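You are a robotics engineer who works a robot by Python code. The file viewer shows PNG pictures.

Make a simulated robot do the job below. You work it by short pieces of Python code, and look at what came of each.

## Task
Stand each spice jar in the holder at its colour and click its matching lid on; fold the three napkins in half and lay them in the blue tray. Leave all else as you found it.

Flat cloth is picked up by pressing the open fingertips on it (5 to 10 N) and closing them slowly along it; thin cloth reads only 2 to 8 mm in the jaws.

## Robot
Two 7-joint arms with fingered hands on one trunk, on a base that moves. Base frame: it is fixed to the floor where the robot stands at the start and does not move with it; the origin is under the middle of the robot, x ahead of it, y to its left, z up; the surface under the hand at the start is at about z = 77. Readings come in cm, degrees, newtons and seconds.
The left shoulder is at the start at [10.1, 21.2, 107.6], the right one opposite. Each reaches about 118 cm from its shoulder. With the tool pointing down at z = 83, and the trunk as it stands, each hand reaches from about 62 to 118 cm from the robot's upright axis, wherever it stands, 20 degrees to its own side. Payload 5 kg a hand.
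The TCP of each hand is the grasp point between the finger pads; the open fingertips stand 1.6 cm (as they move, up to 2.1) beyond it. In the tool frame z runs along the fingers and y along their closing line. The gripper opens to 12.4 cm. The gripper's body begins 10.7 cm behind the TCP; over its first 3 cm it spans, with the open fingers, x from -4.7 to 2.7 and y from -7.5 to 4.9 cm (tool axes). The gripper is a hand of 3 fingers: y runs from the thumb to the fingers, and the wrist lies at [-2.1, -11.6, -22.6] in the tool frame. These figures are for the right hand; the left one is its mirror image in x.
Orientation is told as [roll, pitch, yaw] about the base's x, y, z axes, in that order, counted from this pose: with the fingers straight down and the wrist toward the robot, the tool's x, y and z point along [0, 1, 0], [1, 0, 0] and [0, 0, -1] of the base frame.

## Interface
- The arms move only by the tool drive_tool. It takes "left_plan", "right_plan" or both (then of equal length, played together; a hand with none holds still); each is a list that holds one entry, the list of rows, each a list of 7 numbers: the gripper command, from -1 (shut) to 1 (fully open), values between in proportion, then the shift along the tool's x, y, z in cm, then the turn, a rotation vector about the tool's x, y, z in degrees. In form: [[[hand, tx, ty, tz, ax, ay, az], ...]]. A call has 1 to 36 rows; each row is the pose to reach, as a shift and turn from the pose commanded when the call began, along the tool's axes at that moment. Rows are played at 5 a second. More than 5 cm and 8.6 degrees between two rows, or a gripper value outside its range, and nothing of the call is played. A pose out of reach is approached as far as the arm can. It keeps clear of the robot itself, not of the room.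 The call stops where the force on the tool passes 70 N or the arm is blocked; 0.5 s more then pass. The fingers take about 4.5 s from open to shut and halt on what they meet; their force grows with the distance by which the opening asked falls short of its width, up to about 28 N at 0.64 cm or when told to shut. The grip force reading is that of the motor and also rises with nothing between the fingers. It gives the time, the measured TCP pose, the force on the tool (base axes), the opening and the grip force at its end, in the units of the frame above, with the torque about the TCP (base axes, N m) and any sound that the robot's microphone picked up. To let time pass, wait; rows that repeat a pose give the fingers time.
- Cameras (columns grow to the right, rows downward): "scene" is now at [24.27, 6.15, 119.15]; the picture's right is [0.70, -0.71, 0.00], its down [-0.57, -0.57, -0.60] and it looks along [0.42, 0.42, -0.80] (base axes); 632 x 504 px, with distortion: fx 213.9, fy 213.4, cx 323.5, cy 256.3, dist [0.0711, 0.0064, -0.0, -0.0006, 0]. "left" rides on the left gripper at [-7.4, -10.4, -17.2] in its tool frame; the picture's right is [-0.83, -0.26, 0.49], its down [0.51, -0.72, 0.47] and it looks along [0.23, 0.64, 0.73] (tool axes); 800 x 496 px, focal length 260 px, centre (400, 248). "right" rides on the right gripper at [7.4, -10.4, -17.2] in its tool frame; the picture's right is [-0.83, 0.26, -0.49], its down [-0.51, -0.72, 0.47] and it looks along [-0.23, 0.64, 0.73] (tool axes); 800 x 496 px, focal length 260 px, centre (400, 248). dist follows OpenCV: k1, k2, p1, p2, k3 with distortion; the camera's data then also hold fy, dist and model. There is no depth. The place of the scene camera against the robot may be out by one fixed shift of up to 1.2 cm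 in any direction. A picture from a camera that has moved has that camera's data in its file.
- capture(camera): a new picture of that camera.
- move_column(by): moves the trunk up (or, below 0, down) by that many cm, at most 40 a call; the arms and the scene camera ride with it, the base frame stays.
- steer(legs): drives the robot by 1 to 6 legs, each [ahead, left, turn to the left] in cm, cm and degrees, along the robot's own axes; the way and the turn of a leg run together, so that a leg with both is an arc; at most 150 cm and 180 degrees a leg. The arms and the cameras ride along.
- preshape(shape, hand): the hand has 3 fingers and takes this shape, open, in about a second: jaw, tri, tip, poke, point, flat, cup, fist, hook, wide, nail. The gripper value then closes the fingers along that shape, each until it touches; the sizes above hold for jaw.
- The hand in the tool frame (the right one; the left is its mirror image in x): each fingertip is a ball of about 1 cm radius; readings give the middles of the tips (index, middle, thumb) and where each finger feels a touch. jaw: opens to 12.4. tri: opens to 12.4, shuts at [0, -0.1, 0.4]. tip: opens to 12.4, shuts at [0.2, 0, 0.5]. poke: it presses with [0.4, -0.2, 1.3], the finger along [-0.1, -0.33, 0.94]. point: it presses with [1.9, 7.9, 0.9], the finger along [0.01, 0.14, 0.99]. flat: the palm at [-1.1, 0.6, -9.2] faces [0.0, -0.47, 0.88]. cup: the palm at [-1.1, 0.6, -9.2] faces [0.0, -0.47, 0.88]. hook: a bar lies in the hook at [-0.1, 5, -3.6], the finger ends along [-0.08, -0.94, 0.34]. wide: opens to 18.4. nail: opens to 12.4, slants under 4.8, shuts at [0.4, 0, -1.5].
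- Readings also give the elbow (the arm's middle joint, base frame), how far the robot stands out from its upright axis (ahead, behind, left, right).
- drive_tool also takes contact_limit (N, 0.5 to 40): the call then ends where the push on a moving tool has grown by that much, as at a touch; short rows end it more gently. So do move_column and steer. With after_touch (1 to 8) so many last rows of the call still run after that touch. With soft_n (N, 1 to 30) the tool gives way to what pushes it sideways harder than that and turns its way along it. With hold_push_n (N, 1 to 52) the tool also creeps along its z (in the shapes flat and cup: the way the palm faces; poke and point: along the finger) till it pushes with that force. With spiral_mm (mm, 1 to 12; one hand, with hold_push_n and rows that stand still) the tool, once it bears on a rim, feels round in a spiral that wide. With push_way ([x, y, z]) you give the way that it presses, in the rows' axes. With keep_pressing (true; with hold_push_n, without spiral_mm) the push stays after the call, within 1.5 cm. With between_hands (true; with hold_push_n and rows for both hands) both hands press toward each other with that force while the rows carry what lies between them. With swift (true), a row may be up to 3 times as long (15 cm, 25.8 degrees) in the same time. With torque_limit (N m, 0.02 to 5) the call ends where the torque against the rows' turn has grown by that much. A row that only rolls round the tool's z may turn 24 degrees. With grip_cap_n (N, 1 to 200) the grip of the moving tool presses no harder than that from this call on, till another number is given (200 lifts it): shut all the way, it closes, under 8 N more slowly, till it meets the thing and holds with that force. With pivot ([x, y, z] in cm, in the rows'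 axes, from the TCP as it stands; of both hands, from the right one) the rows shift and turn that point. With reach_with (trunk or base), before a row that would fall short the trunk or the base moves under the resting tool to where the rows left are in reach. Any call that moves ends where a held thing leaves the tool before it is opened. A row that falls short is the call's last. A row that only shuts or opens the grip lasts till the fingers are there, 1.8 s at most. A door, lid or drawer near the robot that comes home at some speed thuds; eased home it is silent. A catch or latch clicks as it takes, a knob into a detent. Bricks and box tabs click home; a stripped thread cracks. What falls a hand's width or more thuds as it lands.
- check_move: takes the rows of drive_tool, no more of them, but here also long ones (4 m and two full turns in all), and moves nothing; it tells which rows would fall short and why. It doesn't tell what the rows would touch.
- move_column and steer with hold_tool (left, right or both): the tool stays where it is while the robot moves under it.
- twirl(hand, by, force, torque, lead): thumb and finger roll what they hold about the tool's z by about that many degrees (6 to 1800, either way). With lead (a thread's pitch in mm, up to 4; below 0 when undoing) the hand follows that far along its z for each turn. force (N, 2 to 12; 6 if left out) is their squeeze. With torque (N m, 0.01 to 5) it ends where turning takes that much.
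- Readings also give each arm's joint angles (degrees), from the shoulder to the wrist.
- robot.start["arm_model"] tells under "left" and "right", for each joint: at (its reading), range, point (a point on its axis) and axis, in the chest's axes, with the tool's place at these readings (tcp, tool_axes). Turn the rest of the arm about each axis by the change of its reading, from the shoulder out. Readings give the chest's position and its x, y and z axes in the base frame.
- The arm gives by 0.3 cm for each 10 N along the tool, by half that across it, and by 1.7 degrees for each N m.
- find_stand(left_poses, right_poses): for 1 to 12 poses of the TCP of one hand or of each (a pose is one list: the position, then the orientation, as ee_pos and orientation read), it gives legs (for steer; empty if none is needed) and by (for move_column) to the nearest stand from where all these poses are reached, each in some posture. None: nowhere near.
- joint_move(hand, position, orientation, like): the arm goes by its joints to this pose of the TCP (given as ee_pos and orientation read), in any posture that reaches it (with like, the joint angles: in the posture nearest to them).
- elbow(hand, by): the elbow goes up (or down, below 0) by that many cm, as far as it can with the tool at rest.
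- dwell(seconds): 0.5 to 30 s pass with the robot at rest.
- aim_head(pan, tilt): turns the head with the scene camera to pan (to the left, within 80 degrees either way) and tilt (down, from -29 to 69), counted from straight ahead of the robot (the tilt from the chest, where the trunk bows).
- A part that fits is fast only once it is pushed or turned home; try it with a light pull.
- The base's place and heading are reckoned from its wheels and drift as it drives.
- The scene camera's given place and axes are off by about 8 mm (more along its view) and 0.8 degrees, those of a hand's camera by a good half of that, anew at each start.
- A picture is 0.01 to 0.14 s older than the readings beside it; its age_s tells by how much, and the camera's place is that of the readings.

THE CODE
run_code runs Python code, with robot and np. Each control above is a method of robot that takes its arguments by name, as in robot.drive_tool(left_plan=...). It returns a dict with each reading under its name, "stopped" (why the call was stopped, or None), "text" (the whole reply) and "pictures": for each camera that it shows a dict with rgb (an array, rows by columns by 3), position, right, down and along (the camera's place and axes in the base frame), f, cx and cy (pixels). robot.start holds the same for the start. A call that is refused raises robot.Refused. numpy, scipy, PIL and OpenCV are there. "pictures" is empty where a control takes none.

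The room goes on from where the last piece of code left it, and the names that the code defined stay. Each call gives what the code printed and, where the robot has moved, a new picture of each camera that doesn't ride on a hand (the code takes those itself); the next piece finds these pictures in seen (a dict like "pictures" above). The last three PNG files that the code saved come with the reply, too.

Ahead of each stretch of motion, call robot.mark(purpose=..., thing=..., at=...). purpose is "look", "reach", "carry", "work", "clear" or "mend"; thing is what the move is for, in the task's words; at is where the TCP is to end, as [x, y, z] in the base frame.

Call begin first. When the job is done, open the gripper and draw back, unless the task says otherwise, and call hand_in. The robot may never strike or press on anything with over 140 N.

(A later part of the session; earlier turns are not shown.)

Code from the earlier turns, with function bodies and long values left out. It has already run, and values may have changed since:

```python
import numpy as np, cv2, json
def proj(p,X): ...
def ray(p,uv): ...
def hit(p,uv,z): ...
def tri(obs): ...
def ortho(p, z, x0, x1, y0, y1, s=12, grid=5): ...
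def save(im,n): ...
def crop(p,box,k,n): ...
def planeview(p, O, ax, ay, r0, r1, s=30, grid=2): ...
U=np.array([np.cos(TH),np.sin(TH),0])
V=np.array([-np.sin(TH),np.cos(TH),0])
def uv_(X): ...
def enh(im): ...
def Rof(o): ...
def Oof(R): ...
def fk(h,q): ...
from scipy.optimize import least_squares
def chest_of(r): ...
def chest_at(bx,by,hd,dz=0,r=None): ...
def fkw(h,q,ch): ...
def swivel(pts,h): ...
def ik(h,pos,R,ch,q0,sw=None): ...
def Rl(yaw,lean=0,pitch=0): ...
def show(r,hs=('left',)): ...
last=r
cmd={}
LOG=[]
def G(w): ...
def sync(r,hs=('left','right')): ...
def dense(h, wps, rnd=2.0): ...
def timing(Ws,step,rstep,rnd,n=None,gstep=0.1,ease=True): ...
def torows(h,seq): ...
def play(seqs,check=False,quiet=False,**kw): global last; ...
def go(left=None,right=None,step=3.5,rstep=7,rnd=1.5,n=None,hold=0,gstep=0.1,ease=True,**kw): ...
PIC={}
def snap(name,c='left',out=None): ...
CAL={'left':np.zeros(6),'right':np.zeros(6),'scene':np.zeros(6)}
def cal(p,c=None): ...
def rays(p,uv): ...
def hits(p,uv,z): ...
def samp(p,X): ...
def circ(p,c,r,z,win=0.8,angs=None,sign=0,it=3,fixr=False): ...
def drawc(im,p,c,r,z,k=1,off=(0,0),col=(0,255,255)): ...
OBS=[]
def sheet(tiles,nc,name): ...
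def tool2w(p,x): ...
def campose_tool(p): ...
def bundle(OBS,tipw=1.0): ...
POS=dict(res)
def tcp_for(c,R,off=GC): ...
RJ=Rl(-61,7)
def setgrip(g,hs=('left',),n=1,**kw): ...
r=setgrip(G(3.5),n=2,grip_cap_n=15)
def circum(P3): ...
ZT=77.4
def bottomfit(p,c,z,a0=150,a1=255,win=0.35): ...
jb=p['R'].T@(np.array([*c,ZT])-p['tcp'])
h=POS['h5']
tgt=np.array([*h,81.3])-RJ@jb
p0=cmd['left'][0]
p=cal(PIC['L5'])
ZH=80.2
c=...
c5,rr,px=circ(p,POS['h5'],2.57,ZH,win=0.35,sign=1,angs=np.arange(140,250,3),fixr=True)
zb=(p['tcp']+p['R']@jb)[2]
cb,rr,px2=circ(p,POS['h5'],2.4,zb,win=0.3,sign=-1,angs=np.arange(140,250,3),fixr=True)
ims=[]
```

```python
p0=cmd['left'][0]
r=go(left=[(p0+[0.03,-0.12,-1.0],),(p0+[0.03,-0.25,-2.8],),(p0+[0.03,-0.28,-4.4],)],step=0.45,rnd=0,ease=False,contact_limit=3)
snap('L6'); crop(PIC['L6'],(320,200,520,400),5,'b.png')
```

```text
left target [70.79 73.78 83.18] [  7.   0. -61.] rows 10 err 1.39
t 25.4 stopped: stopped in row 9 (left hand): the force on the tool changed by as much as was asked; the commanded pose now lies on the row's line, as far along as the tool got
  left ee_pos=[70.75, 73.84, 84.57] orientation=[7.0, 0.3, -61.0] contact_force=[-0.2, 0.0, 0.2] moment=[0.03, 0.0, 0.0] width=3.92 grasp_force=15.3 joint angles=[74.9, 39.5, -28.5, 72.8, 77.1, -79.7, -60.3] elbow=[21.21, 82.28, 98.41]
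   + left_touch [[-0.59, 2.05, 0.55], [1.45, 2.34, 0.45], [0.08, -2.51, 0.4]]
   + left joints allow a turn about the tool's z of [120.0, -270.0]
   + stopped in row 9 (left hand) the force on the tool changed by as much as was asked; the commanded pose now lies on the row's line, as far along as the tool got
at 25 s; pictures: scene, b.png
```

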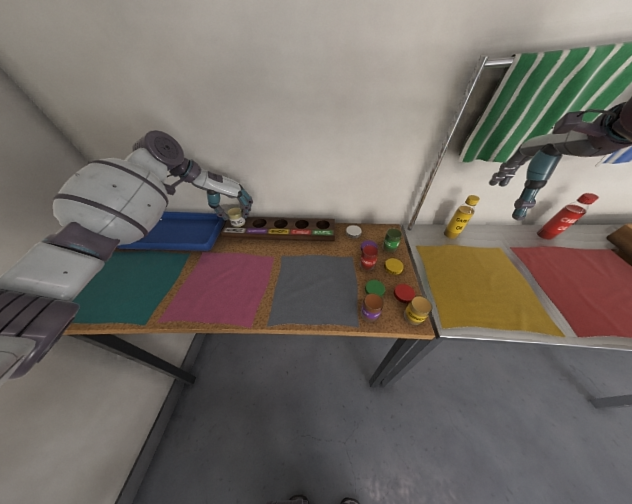

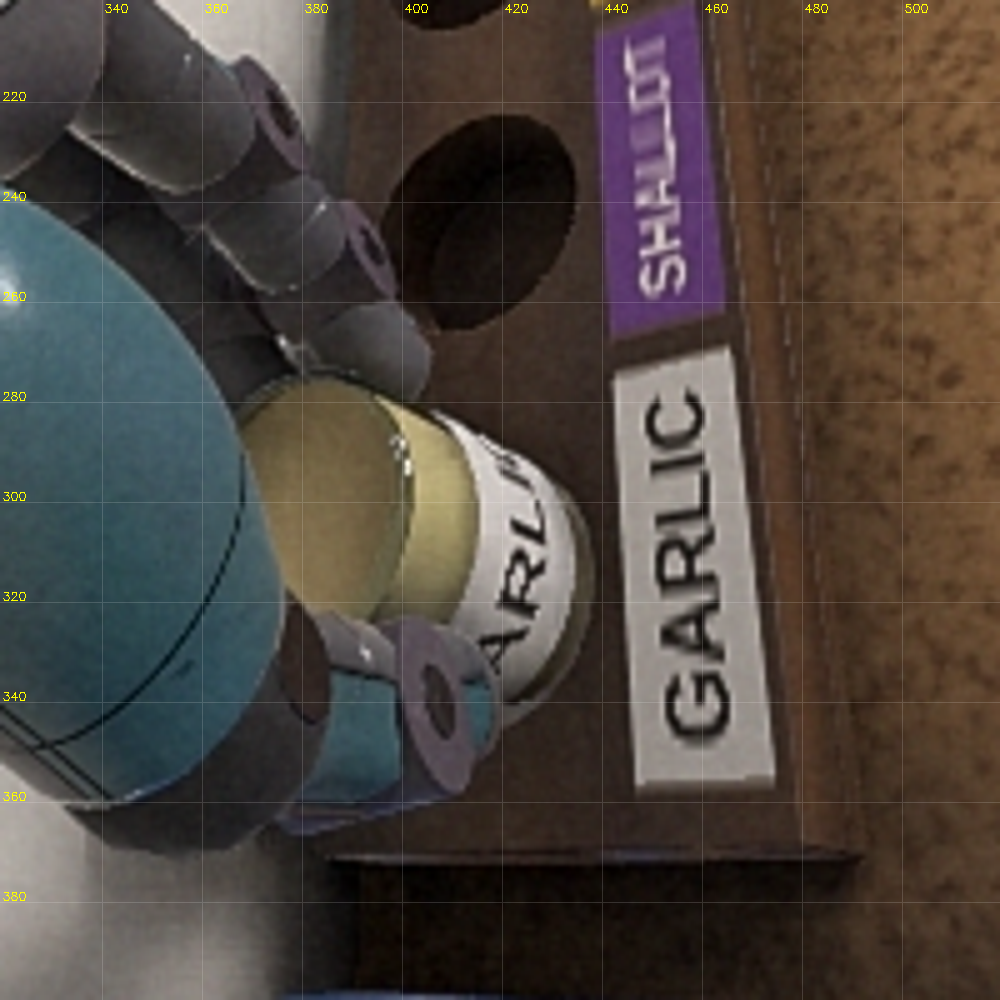

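```python
x,res=bundle(OBS,1); CAL['left']=x[:6].copy(); POS.update(res); ZL=x[6]; ZH=x[8]
s1=snap('S1','scene')
SO=[];tiles=[]
for o in ('white','green','red','yellow','purple','h1','h2','h3','h4'):
    hole=o[0]=='h'; z=ZH if hole else ZL
    c,rr,px=circ(s1,POS[o]+[0.5,0],2.57 if hole else 2.85,z,win=1.2,sign=1 if hole else 0,fixr=True); print(o,c-POS[o],len(px)); SO.append((o,px,z,rr))
save(np.vstack([ortho(s1,z,38,84,4,80,s=16,grid=2) for z in (ZL,84.9)]),'a.png')
for r_ in LOG[-5:]:
    print(swivel(fkw('left',np.array(r_['left_joint angles']),chest_of(r_))[2],'left'))
ch=chest_of(last)
for pos in ([44.5,24.2,83.7],[45.5,11.7,83.7],[51.8,22.4,79]):
    q,e,pts=ik('left',np.array(pos),RJ,ch,np.array(last['left_joint angles']),45); print(q,e,uv_(pts[3]))
```

```text
cal [ 0.18 -0.17 -0.27 -0.07  0.35 -0.18] +- [0.06 0.07 0.2  0.1  0.09 0.1 ] lid z,r [78.72  2.85] hole z,r [80.18  2.57] [0.22 0.01 0.16 0.01] tipres [-0.23  0.16  0.27 -0.48]
{'green': array([51.88, 22.44]), 'h1': array([75.9 , 42.67]), 'h2': array([74.76, 50.56]), 'h3': array([73.62, 58.46]), 'h4': array([72.48, 66.33]), 'h5': array([71.33, 74.2 ]), 'purple': array([69.01, 24.76]), 'red': array([51.89, 13.9 ]), 'white': array([76.43, 30.83]), 'yellow': array([61.87, 16.51])}
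[[ 0.08  0.01  0.01 -0.05 -0.    0.03]
 [-0.03  0.06  0.05 -0.04  0.    0.04]
 [-0.06  0.   -0.06  0.02  0.02 -0.03]
 [-0.   -0.04 -0.03  0.01  0.01 -0.04]
 [ 0.02 -0.01  0.02  0.04 -0.02 -0.01]]
white [-0.25 -0.89] 45
green [-0.45 -1.1 ] 54
red [-0.52 -1.24] 50
yellow [-0.42 -1.16] 46
purple [-0.33 -0.89] 28
h1 [-0.23 -0.75] 47
h2 [-0.25 -0.54] 58
h3 [-0.25 -0.42] 40
h4 [-0.25 -0.25] 58
41.2254343985513
39.684631970872765
39.68950284414848
47.81262999137989
48.14969592742303
[ 63.97  24.02 -55.53 126.23  39.77 -82.65   2.74] 5.950503789532493e-13 [31.26 65.91 86.98]
[ 70.86  11.5  -65.68 117.02  34.16 -82.64  11.03] 5.430827035118709e-13 [36.5  55.38 88.26]
[ 65.62  20.49 -56.67 113.12  40.05 -75.43  -3.28] 2.6461912651235464e-13 [32.75 63.05 86.99]
at 25 s; pictures: a.png
```

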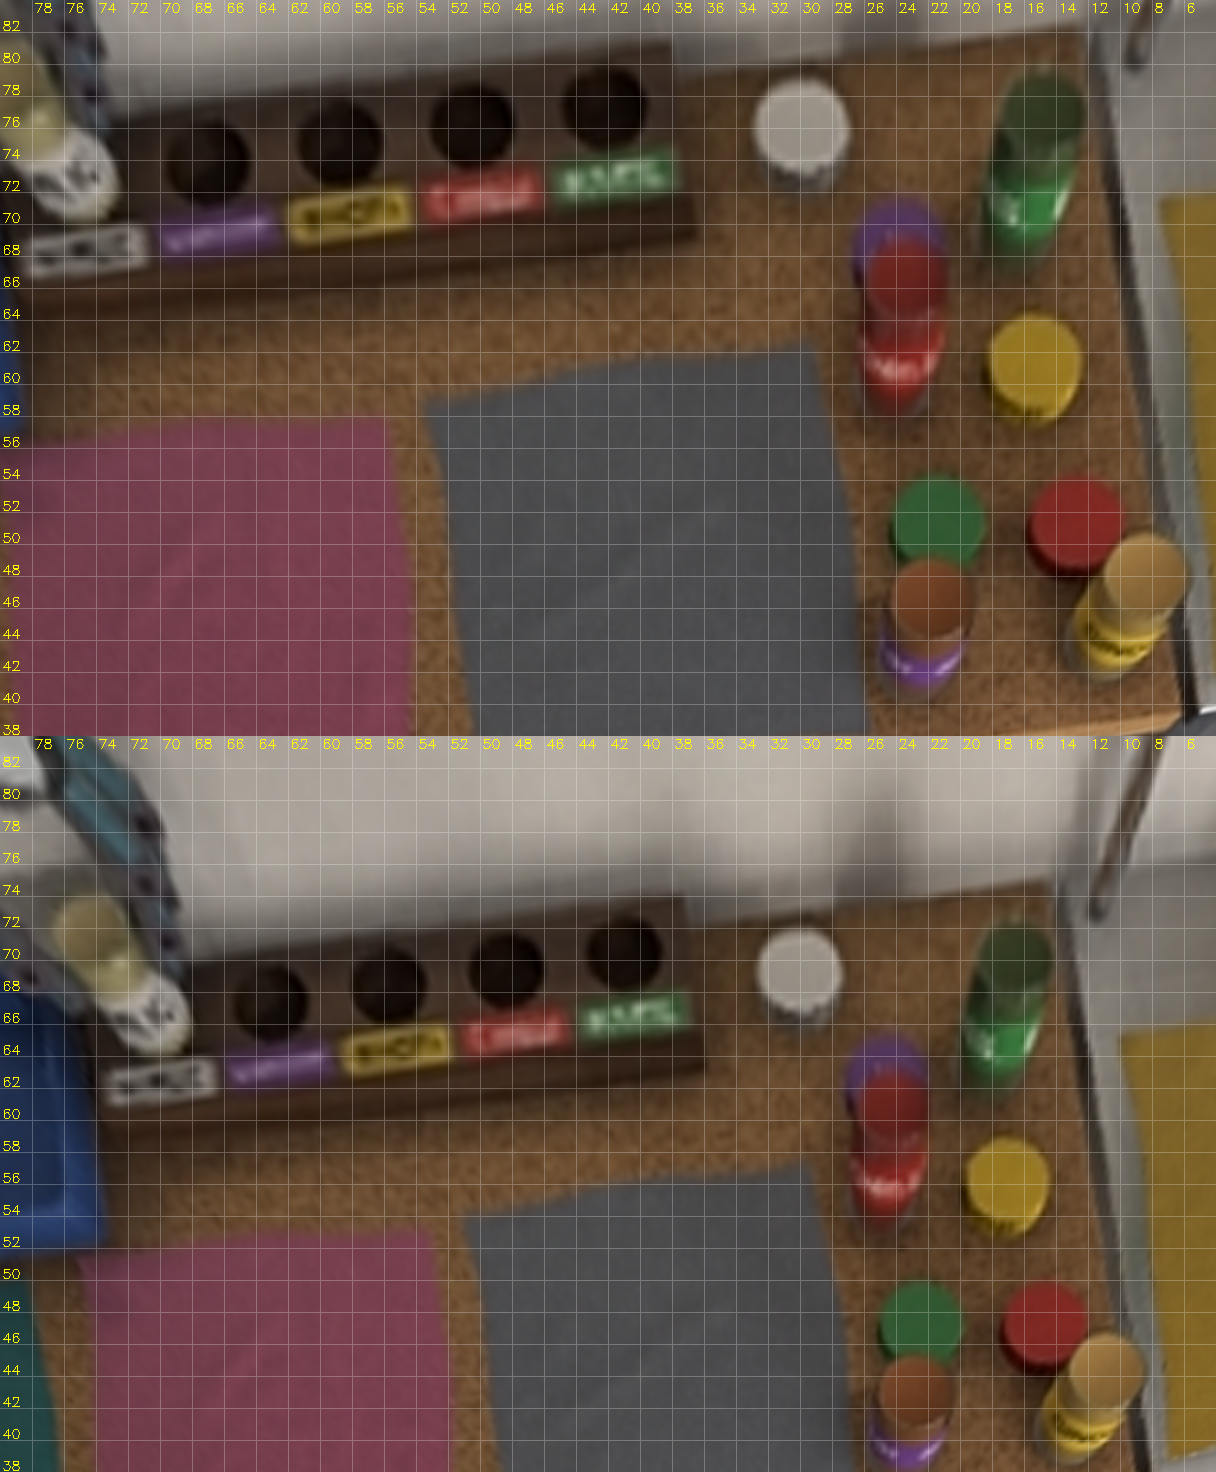

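```python
def fs(c):
    q=cal(s1,c); e=[c[:3]/1.0,c[3:]/0.8]
    for o,px,z,rr in SO: e.append((np.linalg.norm(hits(q,px,z)[:,:2]-POS[o],axis=1)-rr)/0.3)
    return np.concatenate(e)
CAL['scene']=least_squares(fs,np.zeros(6)).x; print(CAL['scene'])
q=cal(s1)
for o,c0 in (('shallot',(43.4,24.2)),('ginger',(44.7,12.3)),('chilli',(61.3,25.2)),('basil',(70.7,17.9))):
    c,rr,px=circ(q,c0,2.25,84.7,win=0.7); print(o,c,rr,len(px))
    if o in('shallot','ginger'): POS[o]=c
robot.mark(purpose='clear',thing='garlic jar',at=list(cmd['left'][0]+[0,0,5]))
setgrip(G(6.0),quiet=True)
p0=cmd['left'][0]
pg=tcp_for([*POS['shallot'],83.3],RJ,np.array([0.55,0,0.5]))
robot.mark(purpose='reach',thing='shallot jar',at=list(pg))
go(left=[(p0+[0,0,5.5]-U*0.5,),(p0+[0,0,6.5]-U*5-V*5,RJ,G(7)),(pg+[0,0,7]+V*4,RJ,G(7.5)),(pg+[0,0,4.5],RJ)],step=4,rnd=1.2)
snap('L7',out='l.png')
p=cal(PIC['L7']); save(np.hstack([ortho(p,z,38,56,6,30,s=30,grid=1) for z in (84.8,ZT)]),'a.png')
```

```text
[-1.05  0.03  1.55  0.34  0.28 -0.03]
shallot [43.53 23.75] 2.3936166060337647 50
ginger [44.87 11.98] 2.4092673734208065 54
chilli [61.14 25.17] 2.3377910348121267 50
basil [70.39 17.66] 2.3071668523522644 47
left target [43.   23.46 88.23] [  7.   0. -61.] rows 18 err 0.14
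t 30.9 stopped: None
  left ee_pos=[43.04, 23.43, 88.36] orientation=[7.0, -0.3, -61.0] contact_force=[0.0, 0.0, 0.4] moment=[0.04, 0.02, 0.0] width=7.52 grasp_force=0.0 joint angles=[64.4, 20.4, -51.9, 129.8, 40.6, -90.2, 3.9] elbow=[22.2, 67.31, 86.5]
   + left joints allow a turn about the tool's z of [210.0, -60.0]
at 31 s; pictures: scene, l.png, a.png
```

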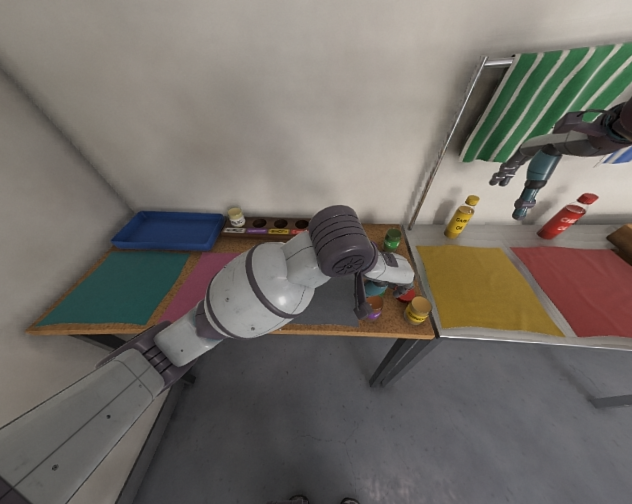

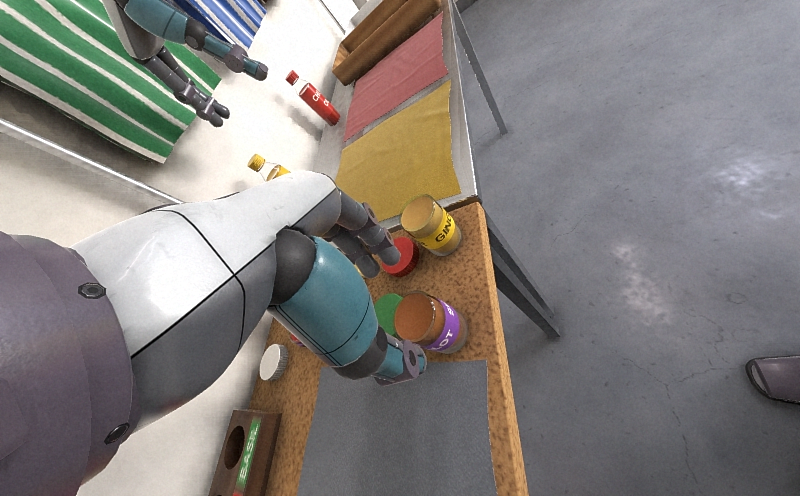

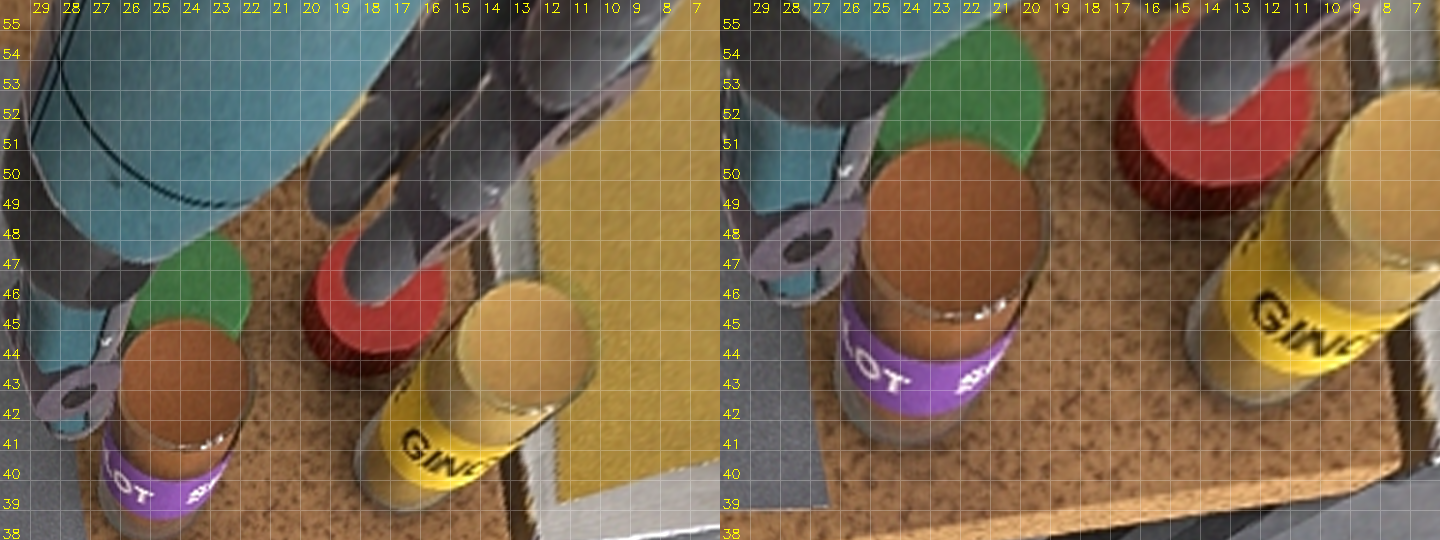

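```python
POS['shallot']=np.array([43.45,23.8]); POS['ginger']=np.array([44.8,12.0]); POS['chilli']=np.array([61.45,25.1]); POS['basil']=np.array([70.75,17.65])
GJ=np.array([0.55,-0.05,0.5])
def pickjar(o,R=RJ):
    pg=tcp_for([*POS[o],83.2],R,GJ)
    go(left=[(pg,R)],step=2.0,quiet=True)
    r=setgrip(G(3.5),n=2,grip_cap_n=15)
    print('circle',circum(r['left_fingertips']))
    p=snap(o+'_g'); 
    return r
r=pickjar('shallot')
crop(PIC['shallot_g'],(320,200,520,400),4,'a.png')
```

```text
left target [42.94 23.46 83.63] [  7.   0. -61.] rows 2 err 0.14
t 33.8 stopped: None
  left ee_pos=[43.03, 23.42, 83.73] orientation=[6.9, -0.3, -61.0] contact_force=[0.4, -0.4, 0.1] moment=[0.06, 0.06, 0.0] width=4.03 grasp_force=15.0 joint angles=[60.8, 22.1, -53.8, 127.8, 37.4, -85.1, 1.7] elbow=[19.52, 68.21, 85.08]
   + left_mean force [0.33, -0.37, 0.18]
   + left_touch [[-0.52, 2.13, 0.4], [1.33, 2.2, 0.45], [0.24, -2.56, 0.47]]
   + right_mean force [0.05, 0.38, -0.44]
   + left joints allow a turn about the tool's z of [210.0, -120.0]
circle (array([ 0.68, -0.2 ]), np.float64(3.301036907638706))
at 34 s; pictures: scene, a.png
```

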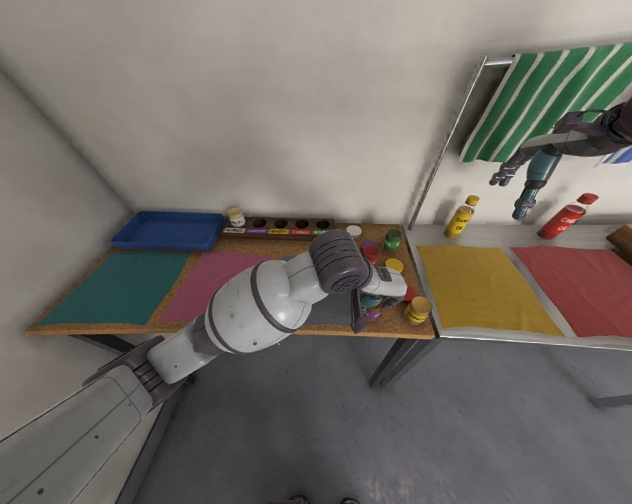

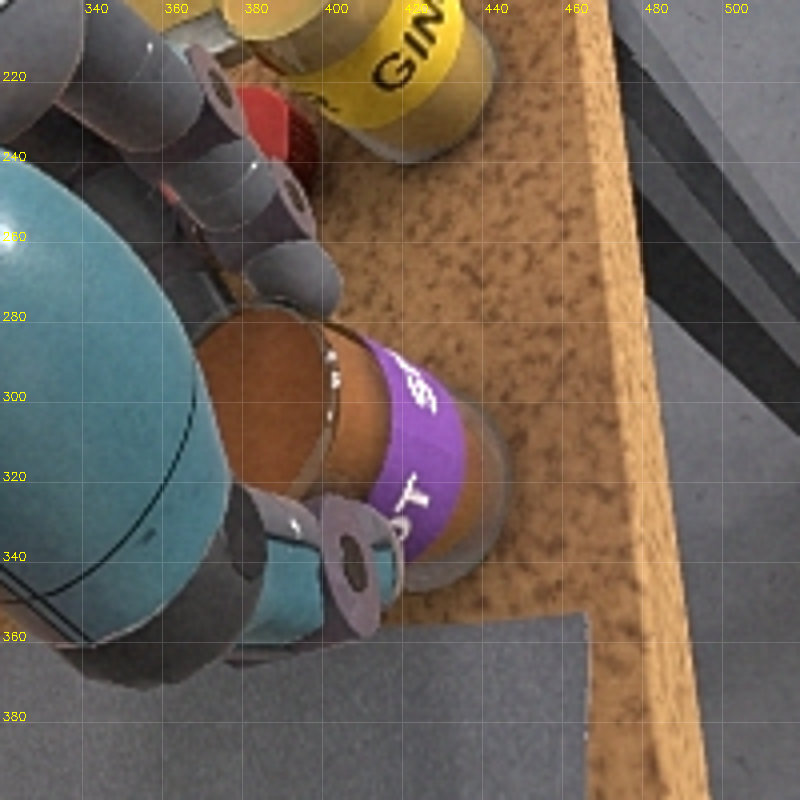

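```python
def carryjar(o,hn,via=None):
    global jb
    p=PIC[o+'_g']
    jb=p['R'].T@(np.array([0,0,ZT-p['tcp'][2]])+np.array([*(p['R']@np.array([0.62,-0.05,0.5]))[:2],0]))
    tgt=np.array([*POS[hn],81.2])+[0,0.1,0]-RJ@jb
    robot.mark(purpose='carry',thing=o+' jar to the holder',at=list(tgt-[0,0,3.0]))
    p0=cmd['left'][0]
    w=[(p0+[0,0,5],)]+[(v,) for v in (via or [])]+[(tgt+[0,0,1.8]-U*4-V*3,RJ),(tgt,RJ)]
    go(left=w,step=3.5,rnd=1.5)
    return checkjar(o,hn)
def checkjar(o,hn):
    p=cal(snap(o+'_h'))
    c5,rr,px=circ(p,POS[hn],2.57,ZH,win=0.3,sign=1,angs=np.arange(140,250,3),fixr=True); print('hole',c5,len(px))
    B=p['tcp']+p['R']@jb; zb=B[2]
    cb,rr,px2=circ(p,B[:2],2.4,zb,win=0.3,sign=-1,angs=np.arange(140,250,3),fixr=True); print('bottom',cb,zb,len(px2))
    ct=circum(last['left_fingertips'])[0]; print('axis at tips',tool2w(p,[*ct,0.45]))
    im=crop(p,(340,240,480,380),6,None)
    drawc(im,p,c5,2.57,ZH,6,(340,240)); drawc(im,p,cb,2.4,zb,6,(340,240),(255,0,255)); save(im,'b.png')
    return c5,cb
hc,cb=carryjar('shallot','h4')
```

```text
left target [71.92 66.03 87.53] [  7.   0. -61.] rows 18 err 0.05
t 37.9 stopped: None
  left ee_pos=[71.93, 66.0, 87.57] orientation=[6.8, -0.3, -61.0] contact_force=[0.3, -0.1, -0.7] moment=[0.02, 0.05, -0.01] width=4.03 grasp_force=15.5 joint angles=[77.0, 37.0, -31.9, 78.4, 75.2, -79.1, -51.4] elbow=[23.2, 80.8, 98.62]
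   + left_touch [[-0.49, 2.06, 0.44], [1.34, 2.2, 0.42], [0.15, -2.59, 0.36]]
   + left joints allow a turn about the tool's z of [130.0, -270.0]
hole [72.47 66.35] 37
bottom [72.35 66.37] 81.23883055125945 37
axis at tips [72.38 66.47 87.19]
at 38 s; pictures: scene, b.png
```

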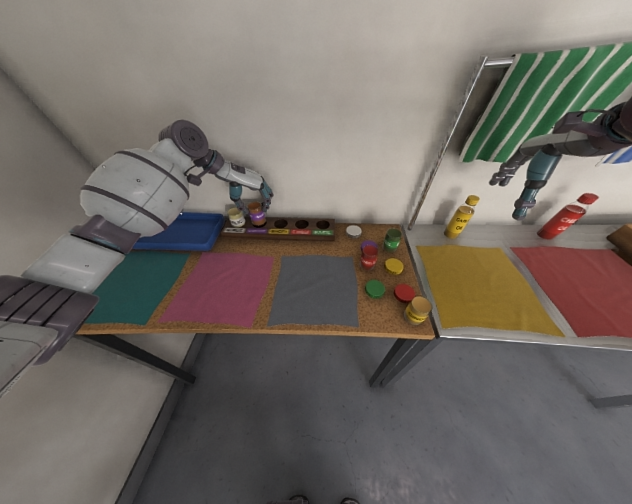

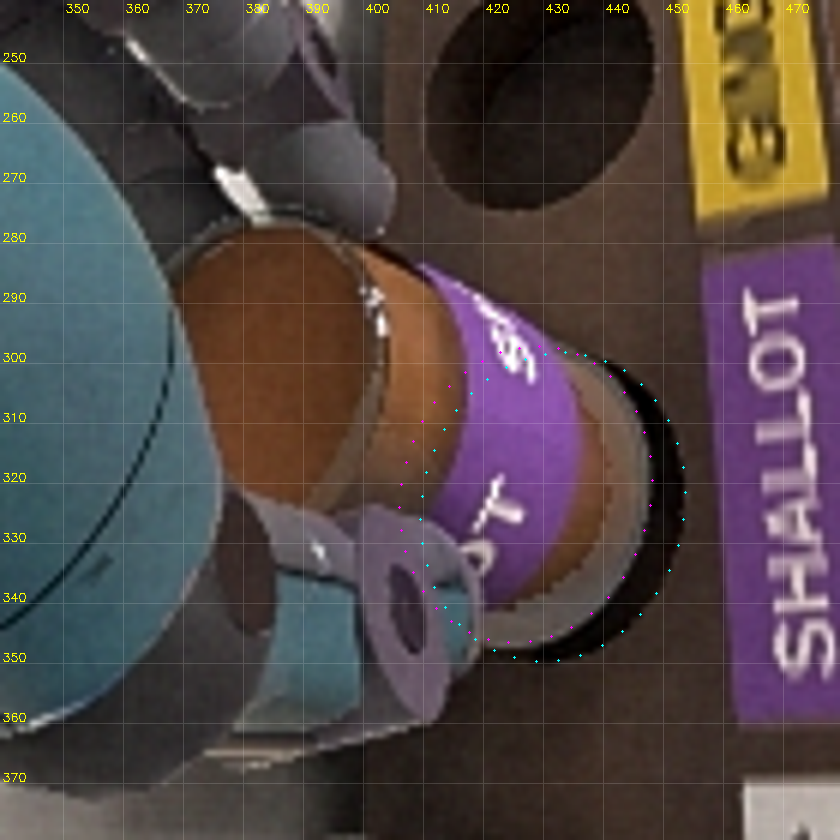

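```python
def lowerjar(o,hc,cb):
    p0=cmd['left'][0]; d=np.array([*np.clip(hc-cb,-0.4,0.4),0]); zend=PIC[o+'_g']['tcp'][2]+0.85
    r=go(left=[(p0+d+[0,0,-0.7],),(np.array([*(p0+d)[:2],zend-0.6]),)],step=0.45,rnd=0,ease=False,contact_limit=3)
    snap(o+'_in')
    dz=r['left_ee_pos'][2]-zend; print('height over expected floor',round(dz,2))
    return abs(dz)<0.35
def leavejar(o,nxt,via=None,R=RJ):
    robot.mark(purpose='clear',thing=o+' jar',at=list(cmd['left'][0]+[0,0,5]))
    setgrip(G(6.0),quiet=True)
    p0=cmd['left'][0]
    pg=tcp_for([*POS[nxt],83.2],R,GJ)
    robot.mark(purpose='reach',thing=nxt+' jar',at=list(pg))
    go(left=[(p0+[0,0,5.5]-U*0.5,),(p0+[0,0,6.5]-U*4-V*5,RJ,G(7)),(pg+[0,0,7]+V*3,R,G(7.5)),(pg+[0,0,3.5],R),(pg,R)],step=3.7,rnd=1.0)
    r=setgrip(G(3.5),n=2,grip_cap_n=15)
    print('circle',circum(r['left_fingertips']))
    p=snap(nxt+'_g'); crop(p,(320,200,520,400),4,'a.png')
if lowerjar('shallot',hc,cb):
    leavejar('shallot','ginger')
```

```text
left target [72.03 66.01 83.98] [  7.   0. -61.] rows 8 err 0.74
t 40.0 stopped: stopped in row 8 (left hand): the force on the tool changed by as much as was asked; the commanded pose now lies on the row's line, as far along as the tool got
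  left ee_pos=[72.04, 66.0, 84.72] orientation=[7.0, -0.3, -60.9] contact_force=[-0.2, -0.5, 0.5] moment=[0.04, 0.05, -0.01] width=4.03 grasp_force=14.7 joint angles=[75.4, 36.4, -32.1, 77.2, 74.5, -77.2, -53.1] elbow=[22.8, 80.3, 97.5]
   + left_touch [[-0.49, 2.15, 0.53], [1.25, 2.23, 0.51], [0.15, -2.56, 0.34]]
   + left joints allow a turn about the tool's z of [130.0, -260.0]
   + stopped in row 8 (left hand) the force on the tool changed by as much as was asked; the commanded pose now lies on the row's line, as far along as the tool got
height over expected floor 0.14
left target [44.29 11.66 83.63] [  7.   0. -61.] rows 21 err 0.09
t 46.0 stopped: None
  left ee_pos=[44.29, 11.74, 83.59] orientation=[7.0, -0.1, -60.9] contact_force=[-0.1, -0.1, 0.0] moment=[0.02, -0.01, 0.02] width=7.31 grasp_force=0.1 joint angles=[68.8, 11.1, -64.9, 118.5, 32.6, -84.0, 10.6] elbow=[26.62, 59.8, 87.11]
   + left joints allow a turn about the tool's z of [210.0, -100.0]
left target [44.29 11.66 83.63] [  7.   0. -61.] rows 2 err 0.08
t 47.7 stopped: None
  left ee_pos=[44.26, 11.73, 83.63] orientation=[7.0, -0.1, -60.9] contact_force=[-0.4, -0.2, 0.4] moment=[0.03, -0.03, 0.03] width=4.14 grasp_force=15.1 joint angles=[68.8, 11.1, -64.9, 118.5, 32.6, -84.0, 10.6] elbow=[26.62, 59.8, 87.11]
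   + left_mean force [-0.16, -0.2, 0.27]
   + left_touch [[-0.51, 2.23, 0.49], [1.24, 2.33, 0.52], [0.09, -2.49, 0.26]]
   + right_mean force [-0.04, -0.05, -0.68]
   + left joints allow a turn about the tool's z of [210.0, -100.0]
circle (array([ 0.72, -0.05]), np.float64(3.259572321663307))
at 48 s; pictures: scene, a.png
```

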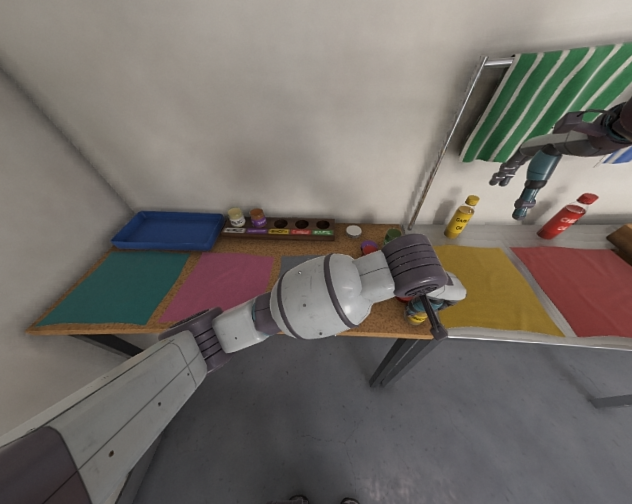

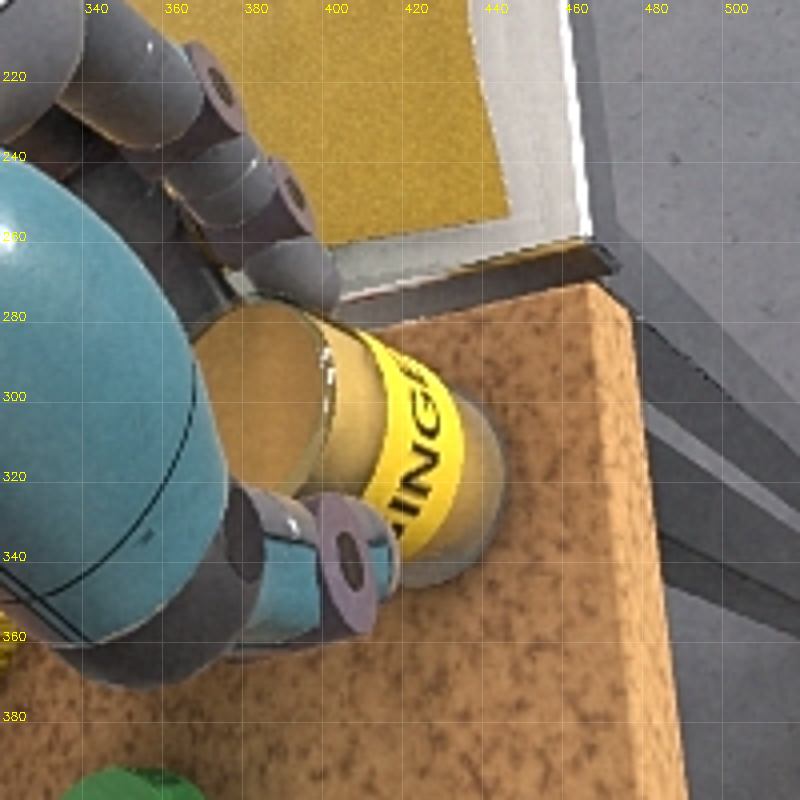

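```python
hc,cb=carryjar('ginger','h3',via=[np.array([52,29,89.2])])
```

```text
left target [73.06 58.18 87.43] [  7.   0. -61.] rows 19 err 0.10
t 52.0 stopped: None
  left ee_pos=[73.15, 58.21, 87.43] orientation=[7.1, 0.0, -61.1] contact_force=[-0.2, -0.4, -0.7] moment=[0.07, -0.02, 0.03] width=4.1 grasp_force=14.9 joint angles=[79.9, 34.8, -39.8, 81.1, 74.0, -74.8, -44.1] elbow=[25.5, 79.21, 99.3]
   + left_touch [[-0.54, 2.16, 0.54], [1.23, 2.43, 0.5], [0.13, -2.58, 0.34]]
   + left joints allow a turn about the tool's z of [130.0, -190.0]
hole [73.58 58.44] 37
bottom [73.66 58.47] 81.20128535099514 36
axis at tips [73.68 58.55 87.05]
at 52 s; pictures: scene, b.png
```

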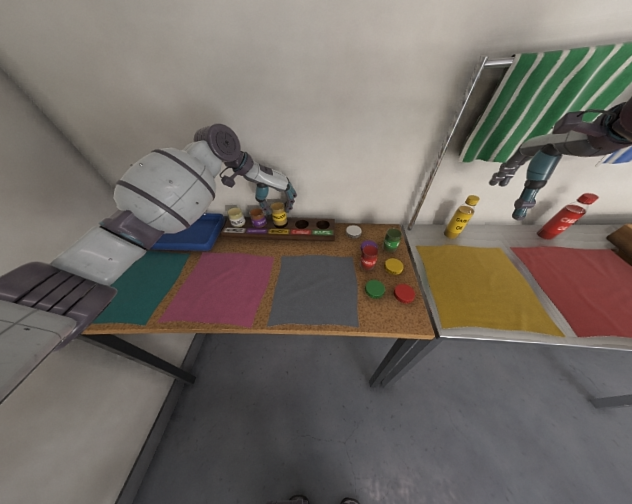

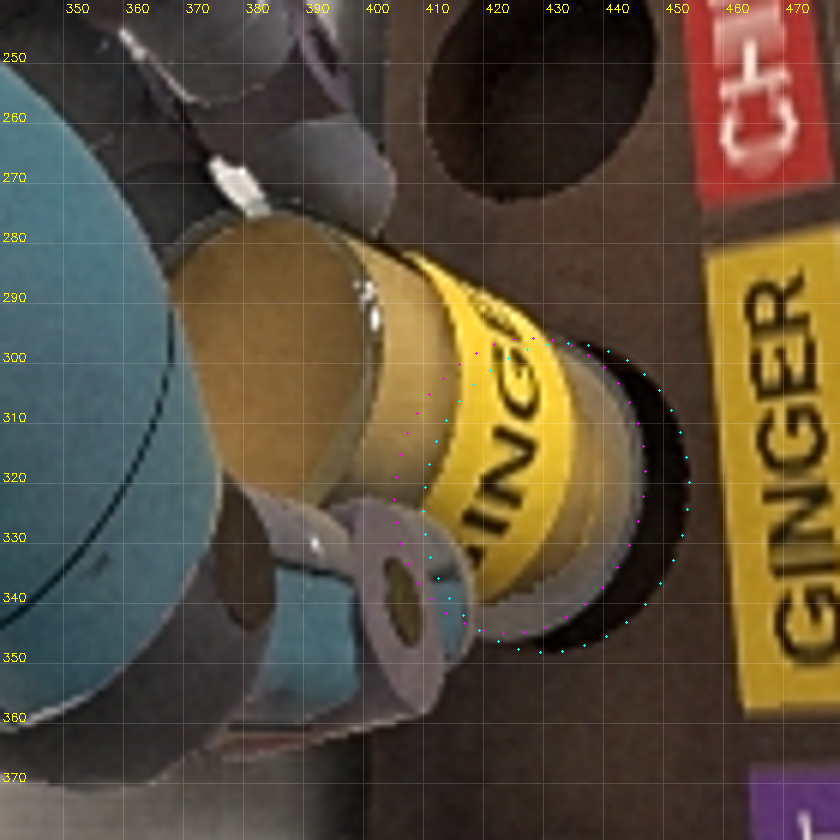

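```python
if lowerjar('ginger',hc,cb):
    leavejar('ginger','chilli')
    if 3.8<last['left_width']<4.4 and len(last['left_touch'])==3:
        hc,cb=carryjar('chilli','h2')
```

```text
left target [72.98 58.15 83.88] [  7.   0. -61.] rows 8 err 0.73
t 54.1 stopped: stopped in row 8 (left hand): the force on the tool changed by as much as was asked; the commanded pose now lies on the row's line, as far along as the tool got
  left ee_pos=[73.05, 58.12, 84.61] orientation=[7.2, 0.0, -61.0] contact_force=[-0.5, -0.5, -0.1] moment=[0.05, -0.01, 0.03] width=4.1 grasp_force=15.1 joint angles=[78.1, 34.5, -40.0, 80.3, 73.2, -73.0, -45.4] elbow=[24.91, 78.9, 98.1]
   + left_touch [[-0.48, 2.19, 0.46], [1.27, 2.42, 0.51], [0.08, -2.54, 0.34]]
   + left joints allow a turn about the tool's z of [130.0, -200.0]
   + stopped in row 8 (left hand) the force on the tool changed by as much as was asked; the commanded pose now lies on the row's line, as far along as the tool got
height over expected floor 0.13
left target [60.94 24.76 83.63] [  7.   0. -61.] rows 15 err 0.09
t 58.9 stopped: None
  left ee_pos=[60.88, 24.78, 83.69] orientation=[6.9, 0.2, -61.1] contact_force=[-0.1, -0.3, 0.0] moment=[0.06, -0.01, 0.03] width=7.34 grasp_force=0.1 joint angles=[74.2, 18.9, -53.9, 102.9, 49.0, -75.0, -9.1] elbow=[28.3, 66.89, 91.7]
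   + left joints allow a turn about the tool's z of [180.0, -130.0]
left target [60.94 24.76 83.63] [  7.   0. -61.] rows 2 err 0.09
t 60.6 stopped: None
  left ee_pos=[60.88, 24.79, 83.69] orientation=[6.9, 0.1, -61.1] contact_force=[-0.2, -0.3, 0.1] moment=[0.07, -0.01, 0.03] width=4.21 grasp_force=14.9 joint angles=[74.2, 19.0, -53.9, 102.9, 49.0, -75.0, -9.1] elbow=[28.21, 66.9, 91.7]
   + left_mean force [-0.19, -0.31, 0.25]
   + left_touch [[-0.73, 2.2, 0.49], [1.25, 2.18, 0.49], [0.08, -2.55, 0.33]]
   + right_mean force [0.42, -0.21, -0.13]
   + left joints allow a turn about the tool's z of [180.0, -130.0]
circle (array([ 0.58, -0.11]), np.float64(3.2724838513266326))
left target [74.18 50.29 87.49] [  7.   0. -61.] rows 12 err 0.08
t 63.5 stopped: None
  left ee_pos=[74.1, 50.3, 87.48] orientation=[6.8, 0.1, -61.1] contact_force=[-0.2, -0.2, -0.9] moment=[0.02, -0.04, 0.04] width=4.21 grasp_force=15.1 joint angles=[81.3, 29.6, -42.7, 82.1, 69.6, -74.3, -37.9] elbow=[28.18, 75.58, 98.59]
   + left_touch [[-0.69, 2.06, 0.44], [1.33, 2.2, 0.48], [0.11, -2.55, 0.25]]
   + left joints allow a turn about the tool's z of [140.0, -130.0]
hole [74.71 50.51] 36
bottom [74.51 50.53] 81.18883047672011 37
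axis at tips [74.52 50.67 87.09]
at 63 s; pictures: scene, a.png, b.png
```

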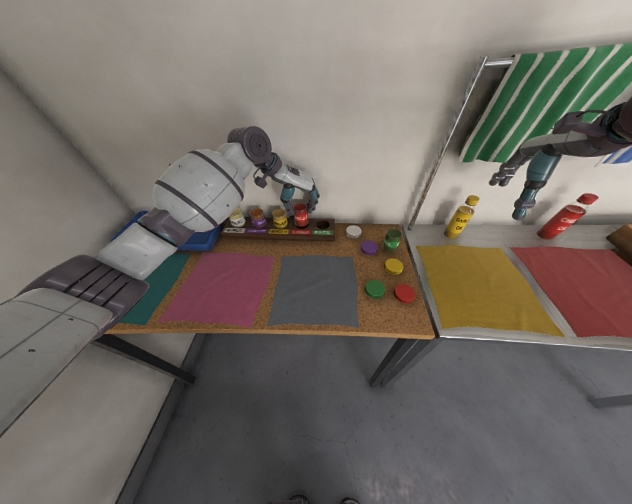

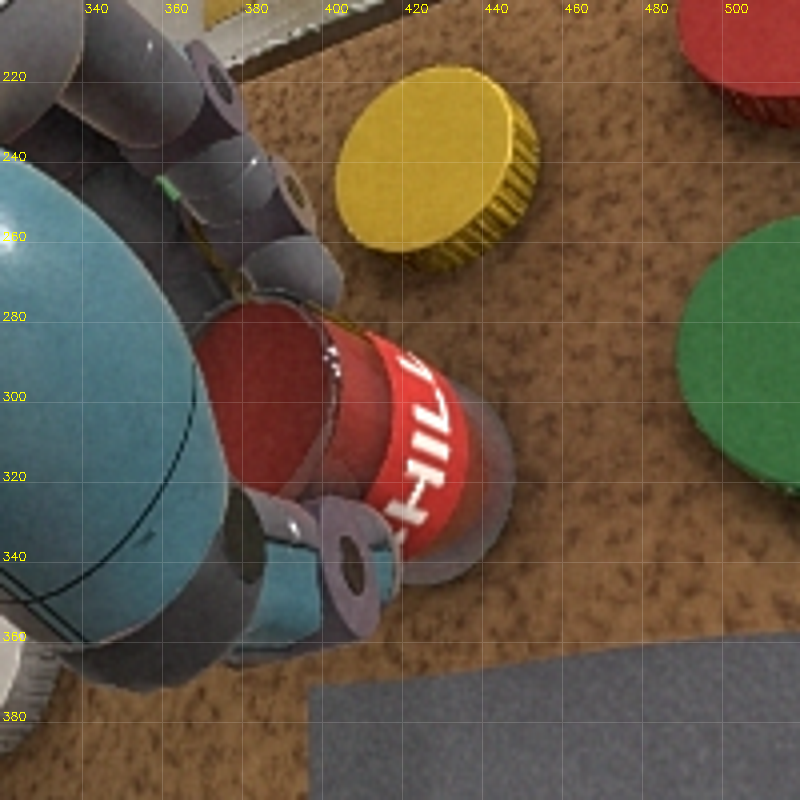

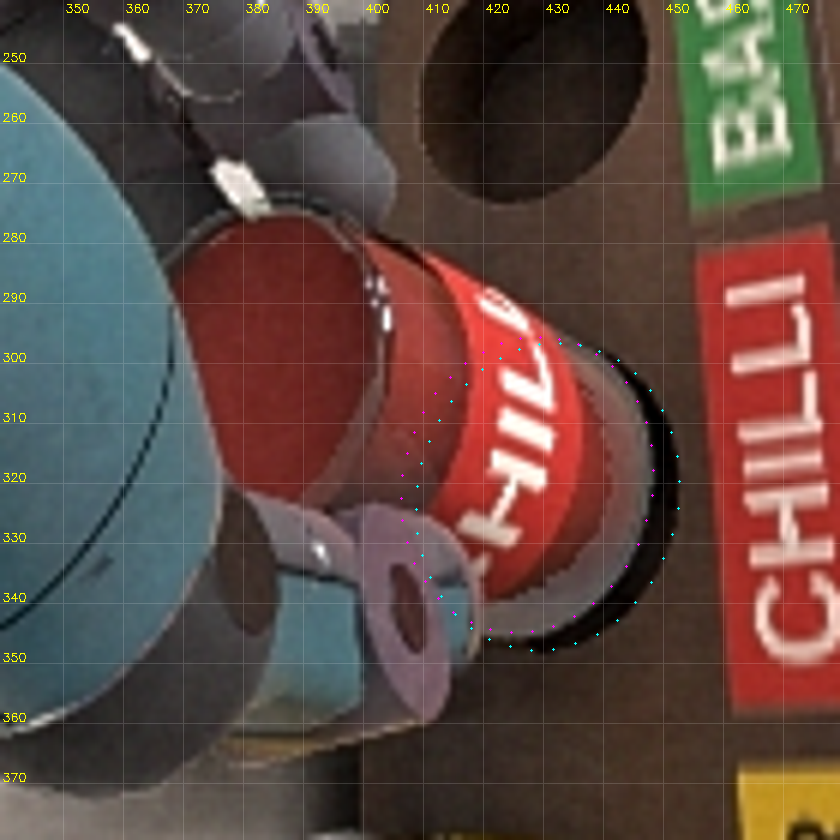

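```python
if lowerjar('chilli',hc,cb):
    leavejar('chilli','basil')
    if 3.8<last['left_width']<4.4 and len(last['left_touch'])==3:
        hc,cb=carryjar('basil','h1')
```

```text
left target [74.39 50.27 83.94] [  7.   0. -61.] rows 8 err 0.64
t 65.7 stopped: stopped in row 8 (left hand): the force on the tool changed by as much as was asked; the commanded pose now lies on the row's line, as far along as the tool got
  left ee_pos=[74.35, 50.28, 84.58] orientation=[6.9, 0.1, -61.0] contact_force=[-0.3, -0.1, 0.6] moment=[0.04, -0.02, 0.04] width=4.18 grasp_force=14.9 joint angles=[79.7, 29.0, -43.0, 80.5, 68.9, -72.3, -39.6] elbow=[27.71, 75.19, 97.51]
   + left_touch [[-0.62, 2.04, 0.46], [1.31, 2.15, 0.49], [0.21, -2.7, 0.37]]
   + left joints allow a turn about the tool's z of [140.0, -180.0]
   + stopped in row 8 (left hand) the force on the tool changed by as much as was asked; the commanded pose now lies on the row's line, as far along as the tool got
height over expected floor 0.04
left target [70.24 17.31 83.63] [  7.   0. -61.] rows 14 err 0.05
t 70.3 stopped: None
  left ee_pos=[70.21, 17.32, 83.6] orientation=[6.9, 0.2, -61.1] contact_force=[0.0, -0.1, 0.1] moment=[0.03, 0.01, 0.02] width=7.38 grasp_force=0.2 joint angles=[81.0, 7.0, -55.5, 82.8, 49.0, -70.7, -14.2] elbow=[34.19, 57.71, 94.89]
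   + left joints allow a turn about the tool's z of [120.0, -130.0]
left target [70.24 17.31 83.63] [  7.   0. -61.] rows 2 err 0.03
t 71.8 stopped: None
  left ee_pos=[70.22, 17.33, 83.64] orientation=[6.9, 0.1, -61.0] contact_force=[-0.1, -0.2, 0.2] moment=[0.05, 0.01, 0.03] width=4.21 grasp_force=14.9 joint angles=[81.0, 7.1, -55.5, 82.9, 49.0, -70.7, -14.2] elbow=[34.19, 57.71, 94.89]
   + left_mean force [-0.07, -0.06, 0.24]
   + left_touch [[-0.62, 2.17, 0.5], [1.43, 2.29, 0.4], [0.28, -2.44, 0.44]]
   + right_mean force [0.42, 0.11, -0.52]
   + left joints allow a turn about the tool's z of [120.0, -130.0]
circle (array([ 0.44, -0.09]), np.float64(3.2615045056976735))
left target [75.32 42.4  87.44] [  7.   0. -61.] rows 11 err 0.07
t 74.4 stopped: None
  left ee_pos=[75.32, 42.43, 87.38] orientation=[6.8, -0.1, -61.1] contact_force=[0.0, -0.4, -0.6] moment=[0.09, 0.02, 0.03] width=4.25 grasp_force=14.9 joint angles=[82.5, 23.4, -45.0, 81.2, 65.0, -73.6, -33.1] elbow=[31.01, 71.19, 97.99]
   + left_touch [[-0.54, 2.22, 0.53], [1.42, 2.29, 0.42], [0.2, -2.48, 0.23]]
   + left joints allow a turn about the tool's z of [140.0, -160.0]
hole [75.9  42.61] 37
bottom [75.88 42.63] 81.13869131415878 37
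axis at tips [75.8  42.78 87.  ]
at 74 s; pictures: scene, a.png, b.png
```

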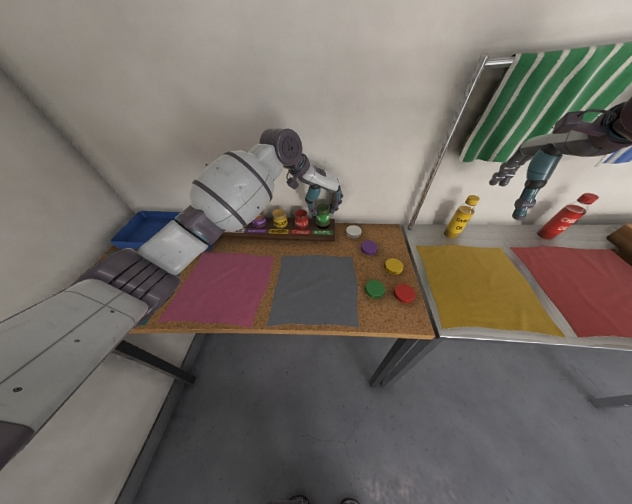

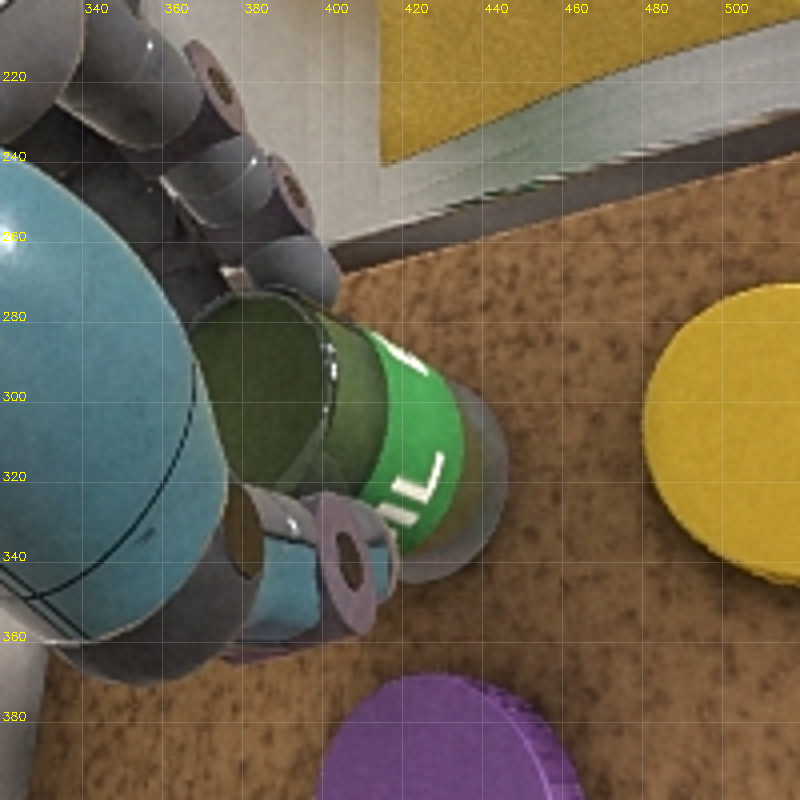

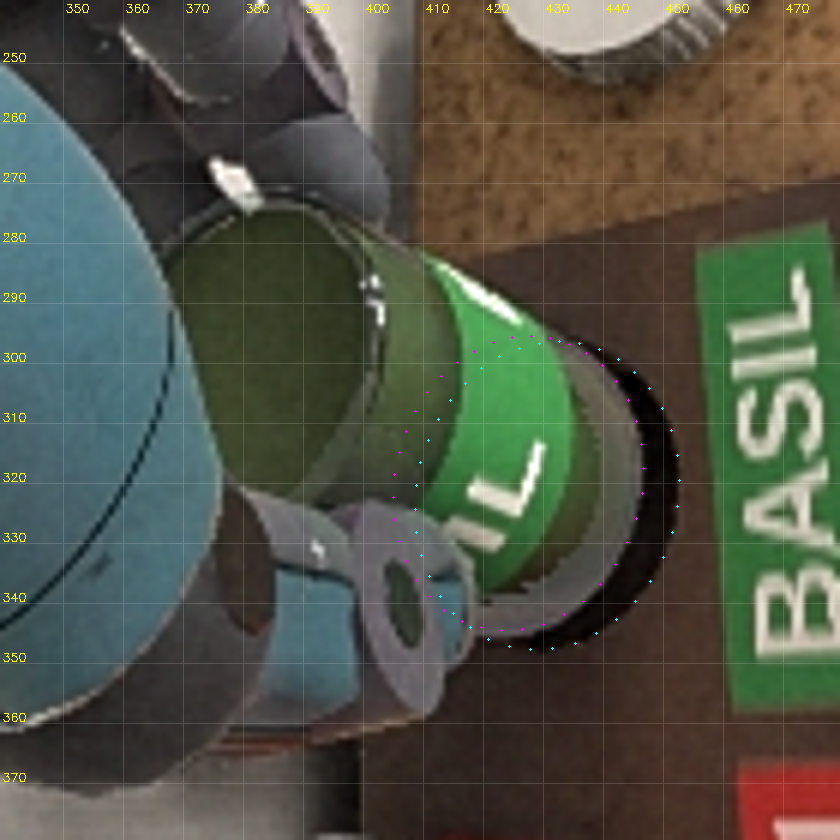

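```python
RL=Rl(-61,4); GL=np.array([0.55,-0.05,0.5])
if lowerjar('basil',hc,cb):
    robot.mark(purpose='clear',thing='basil jar',at=list(cmd['left'][0]+[0,0,5]))
    setgrip(G(6.0),quiet=True)
    p0=cmd['left'][0]; pg=tcp_for([*POS['white'],78.3],RL,GL)
    robot.mark(purpose='reach',thing='white lid',at=list(pg))
    go(left=[(p0+[0,0,5.2]-U*0.5,),(pg+[0,0,10.5]+V*2,RL,G(7.6)),(pg+[0,0,1.5],RL)],step=3,rnd=1.0)
    p=cal(snap('white_h',out='l.png'))
    c,rr,px=circ(p,POS['white'],2.85,ZL,win=0.35,fixr=True); print(c,len(px))
    ims=[]
    for n,hn in (('shallot_in','h5'),('ginger_in','h4'),('chilli_in','h3'),('basil_in','h2'),('white_h','h1')):
        q=cal(PIC[n]); h=POS[hn]; ims.append(ortho(q,85.55,round(h[0])-5,round(h[0])+5,round(h[1])-4,round(h[1])+4,s=40,grid=1))
    save(np.hstack(ims),'a.png')
```

```text
left target [75.34 42.39 83.89] [  7.   0. -61.] rows 8 err 0.54
t 76.7 stopped: stopped in row 8 (left hand): the force on the tool changed by as much as was asked; the commanded pose now lies on the row's line, as far along as the tool got
  left ee_pos=[75.36, 42.4, 84.43] orientation=[7.0, -0.1, -61.1] contact_force=[0.1, -0.4, 0.6] moment=[0.04, -0.01, 0.04] width=4.25 grasp_force=15.1 joint angles=[81.1, 23.5, -46.1, 79.9, 64.7, -71.0, -34.4] elbow=[30.29, 71.08, 97.2]
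   + left_touch [[-0.57, 2.18, 0.57], [1.38, 2.27, 0.44], [0.19, -2.48, 0.27]]
   + left joints allow a turn about the tool's z of [140.0, -170.0]
   + stopped in row 8 (left hand) the force on the tool changed by as much as was asked; the commanded pose now lies on the row's line, as far along as the tool got
height over expected floor -0.06
left target [75.94 30.5  80.26] [  4.   0. -61.] rows 10 err 0.04
t 80.5 stopped: None
  left ee_pos=[75.91, 30.48, 80.28] orientation=[3.9, 0.1, -61.0] contact_force=[0.1, 0.2, 0.2] moment=[-0.01, 0.02, 0.0] width=7.45 grasp_force=0.1 joint angles=[81.3, 13.4, -50.3, 73.3, 60.1, -68.0, -29.5] elbow=[33.19, 63.1, 95.81]
   + left joints allow a turn about the tool's z of [80.0, -160.0]
[76.45 30.8 ] 53
at 80 s; pictures: scene, l.png, a.png
```

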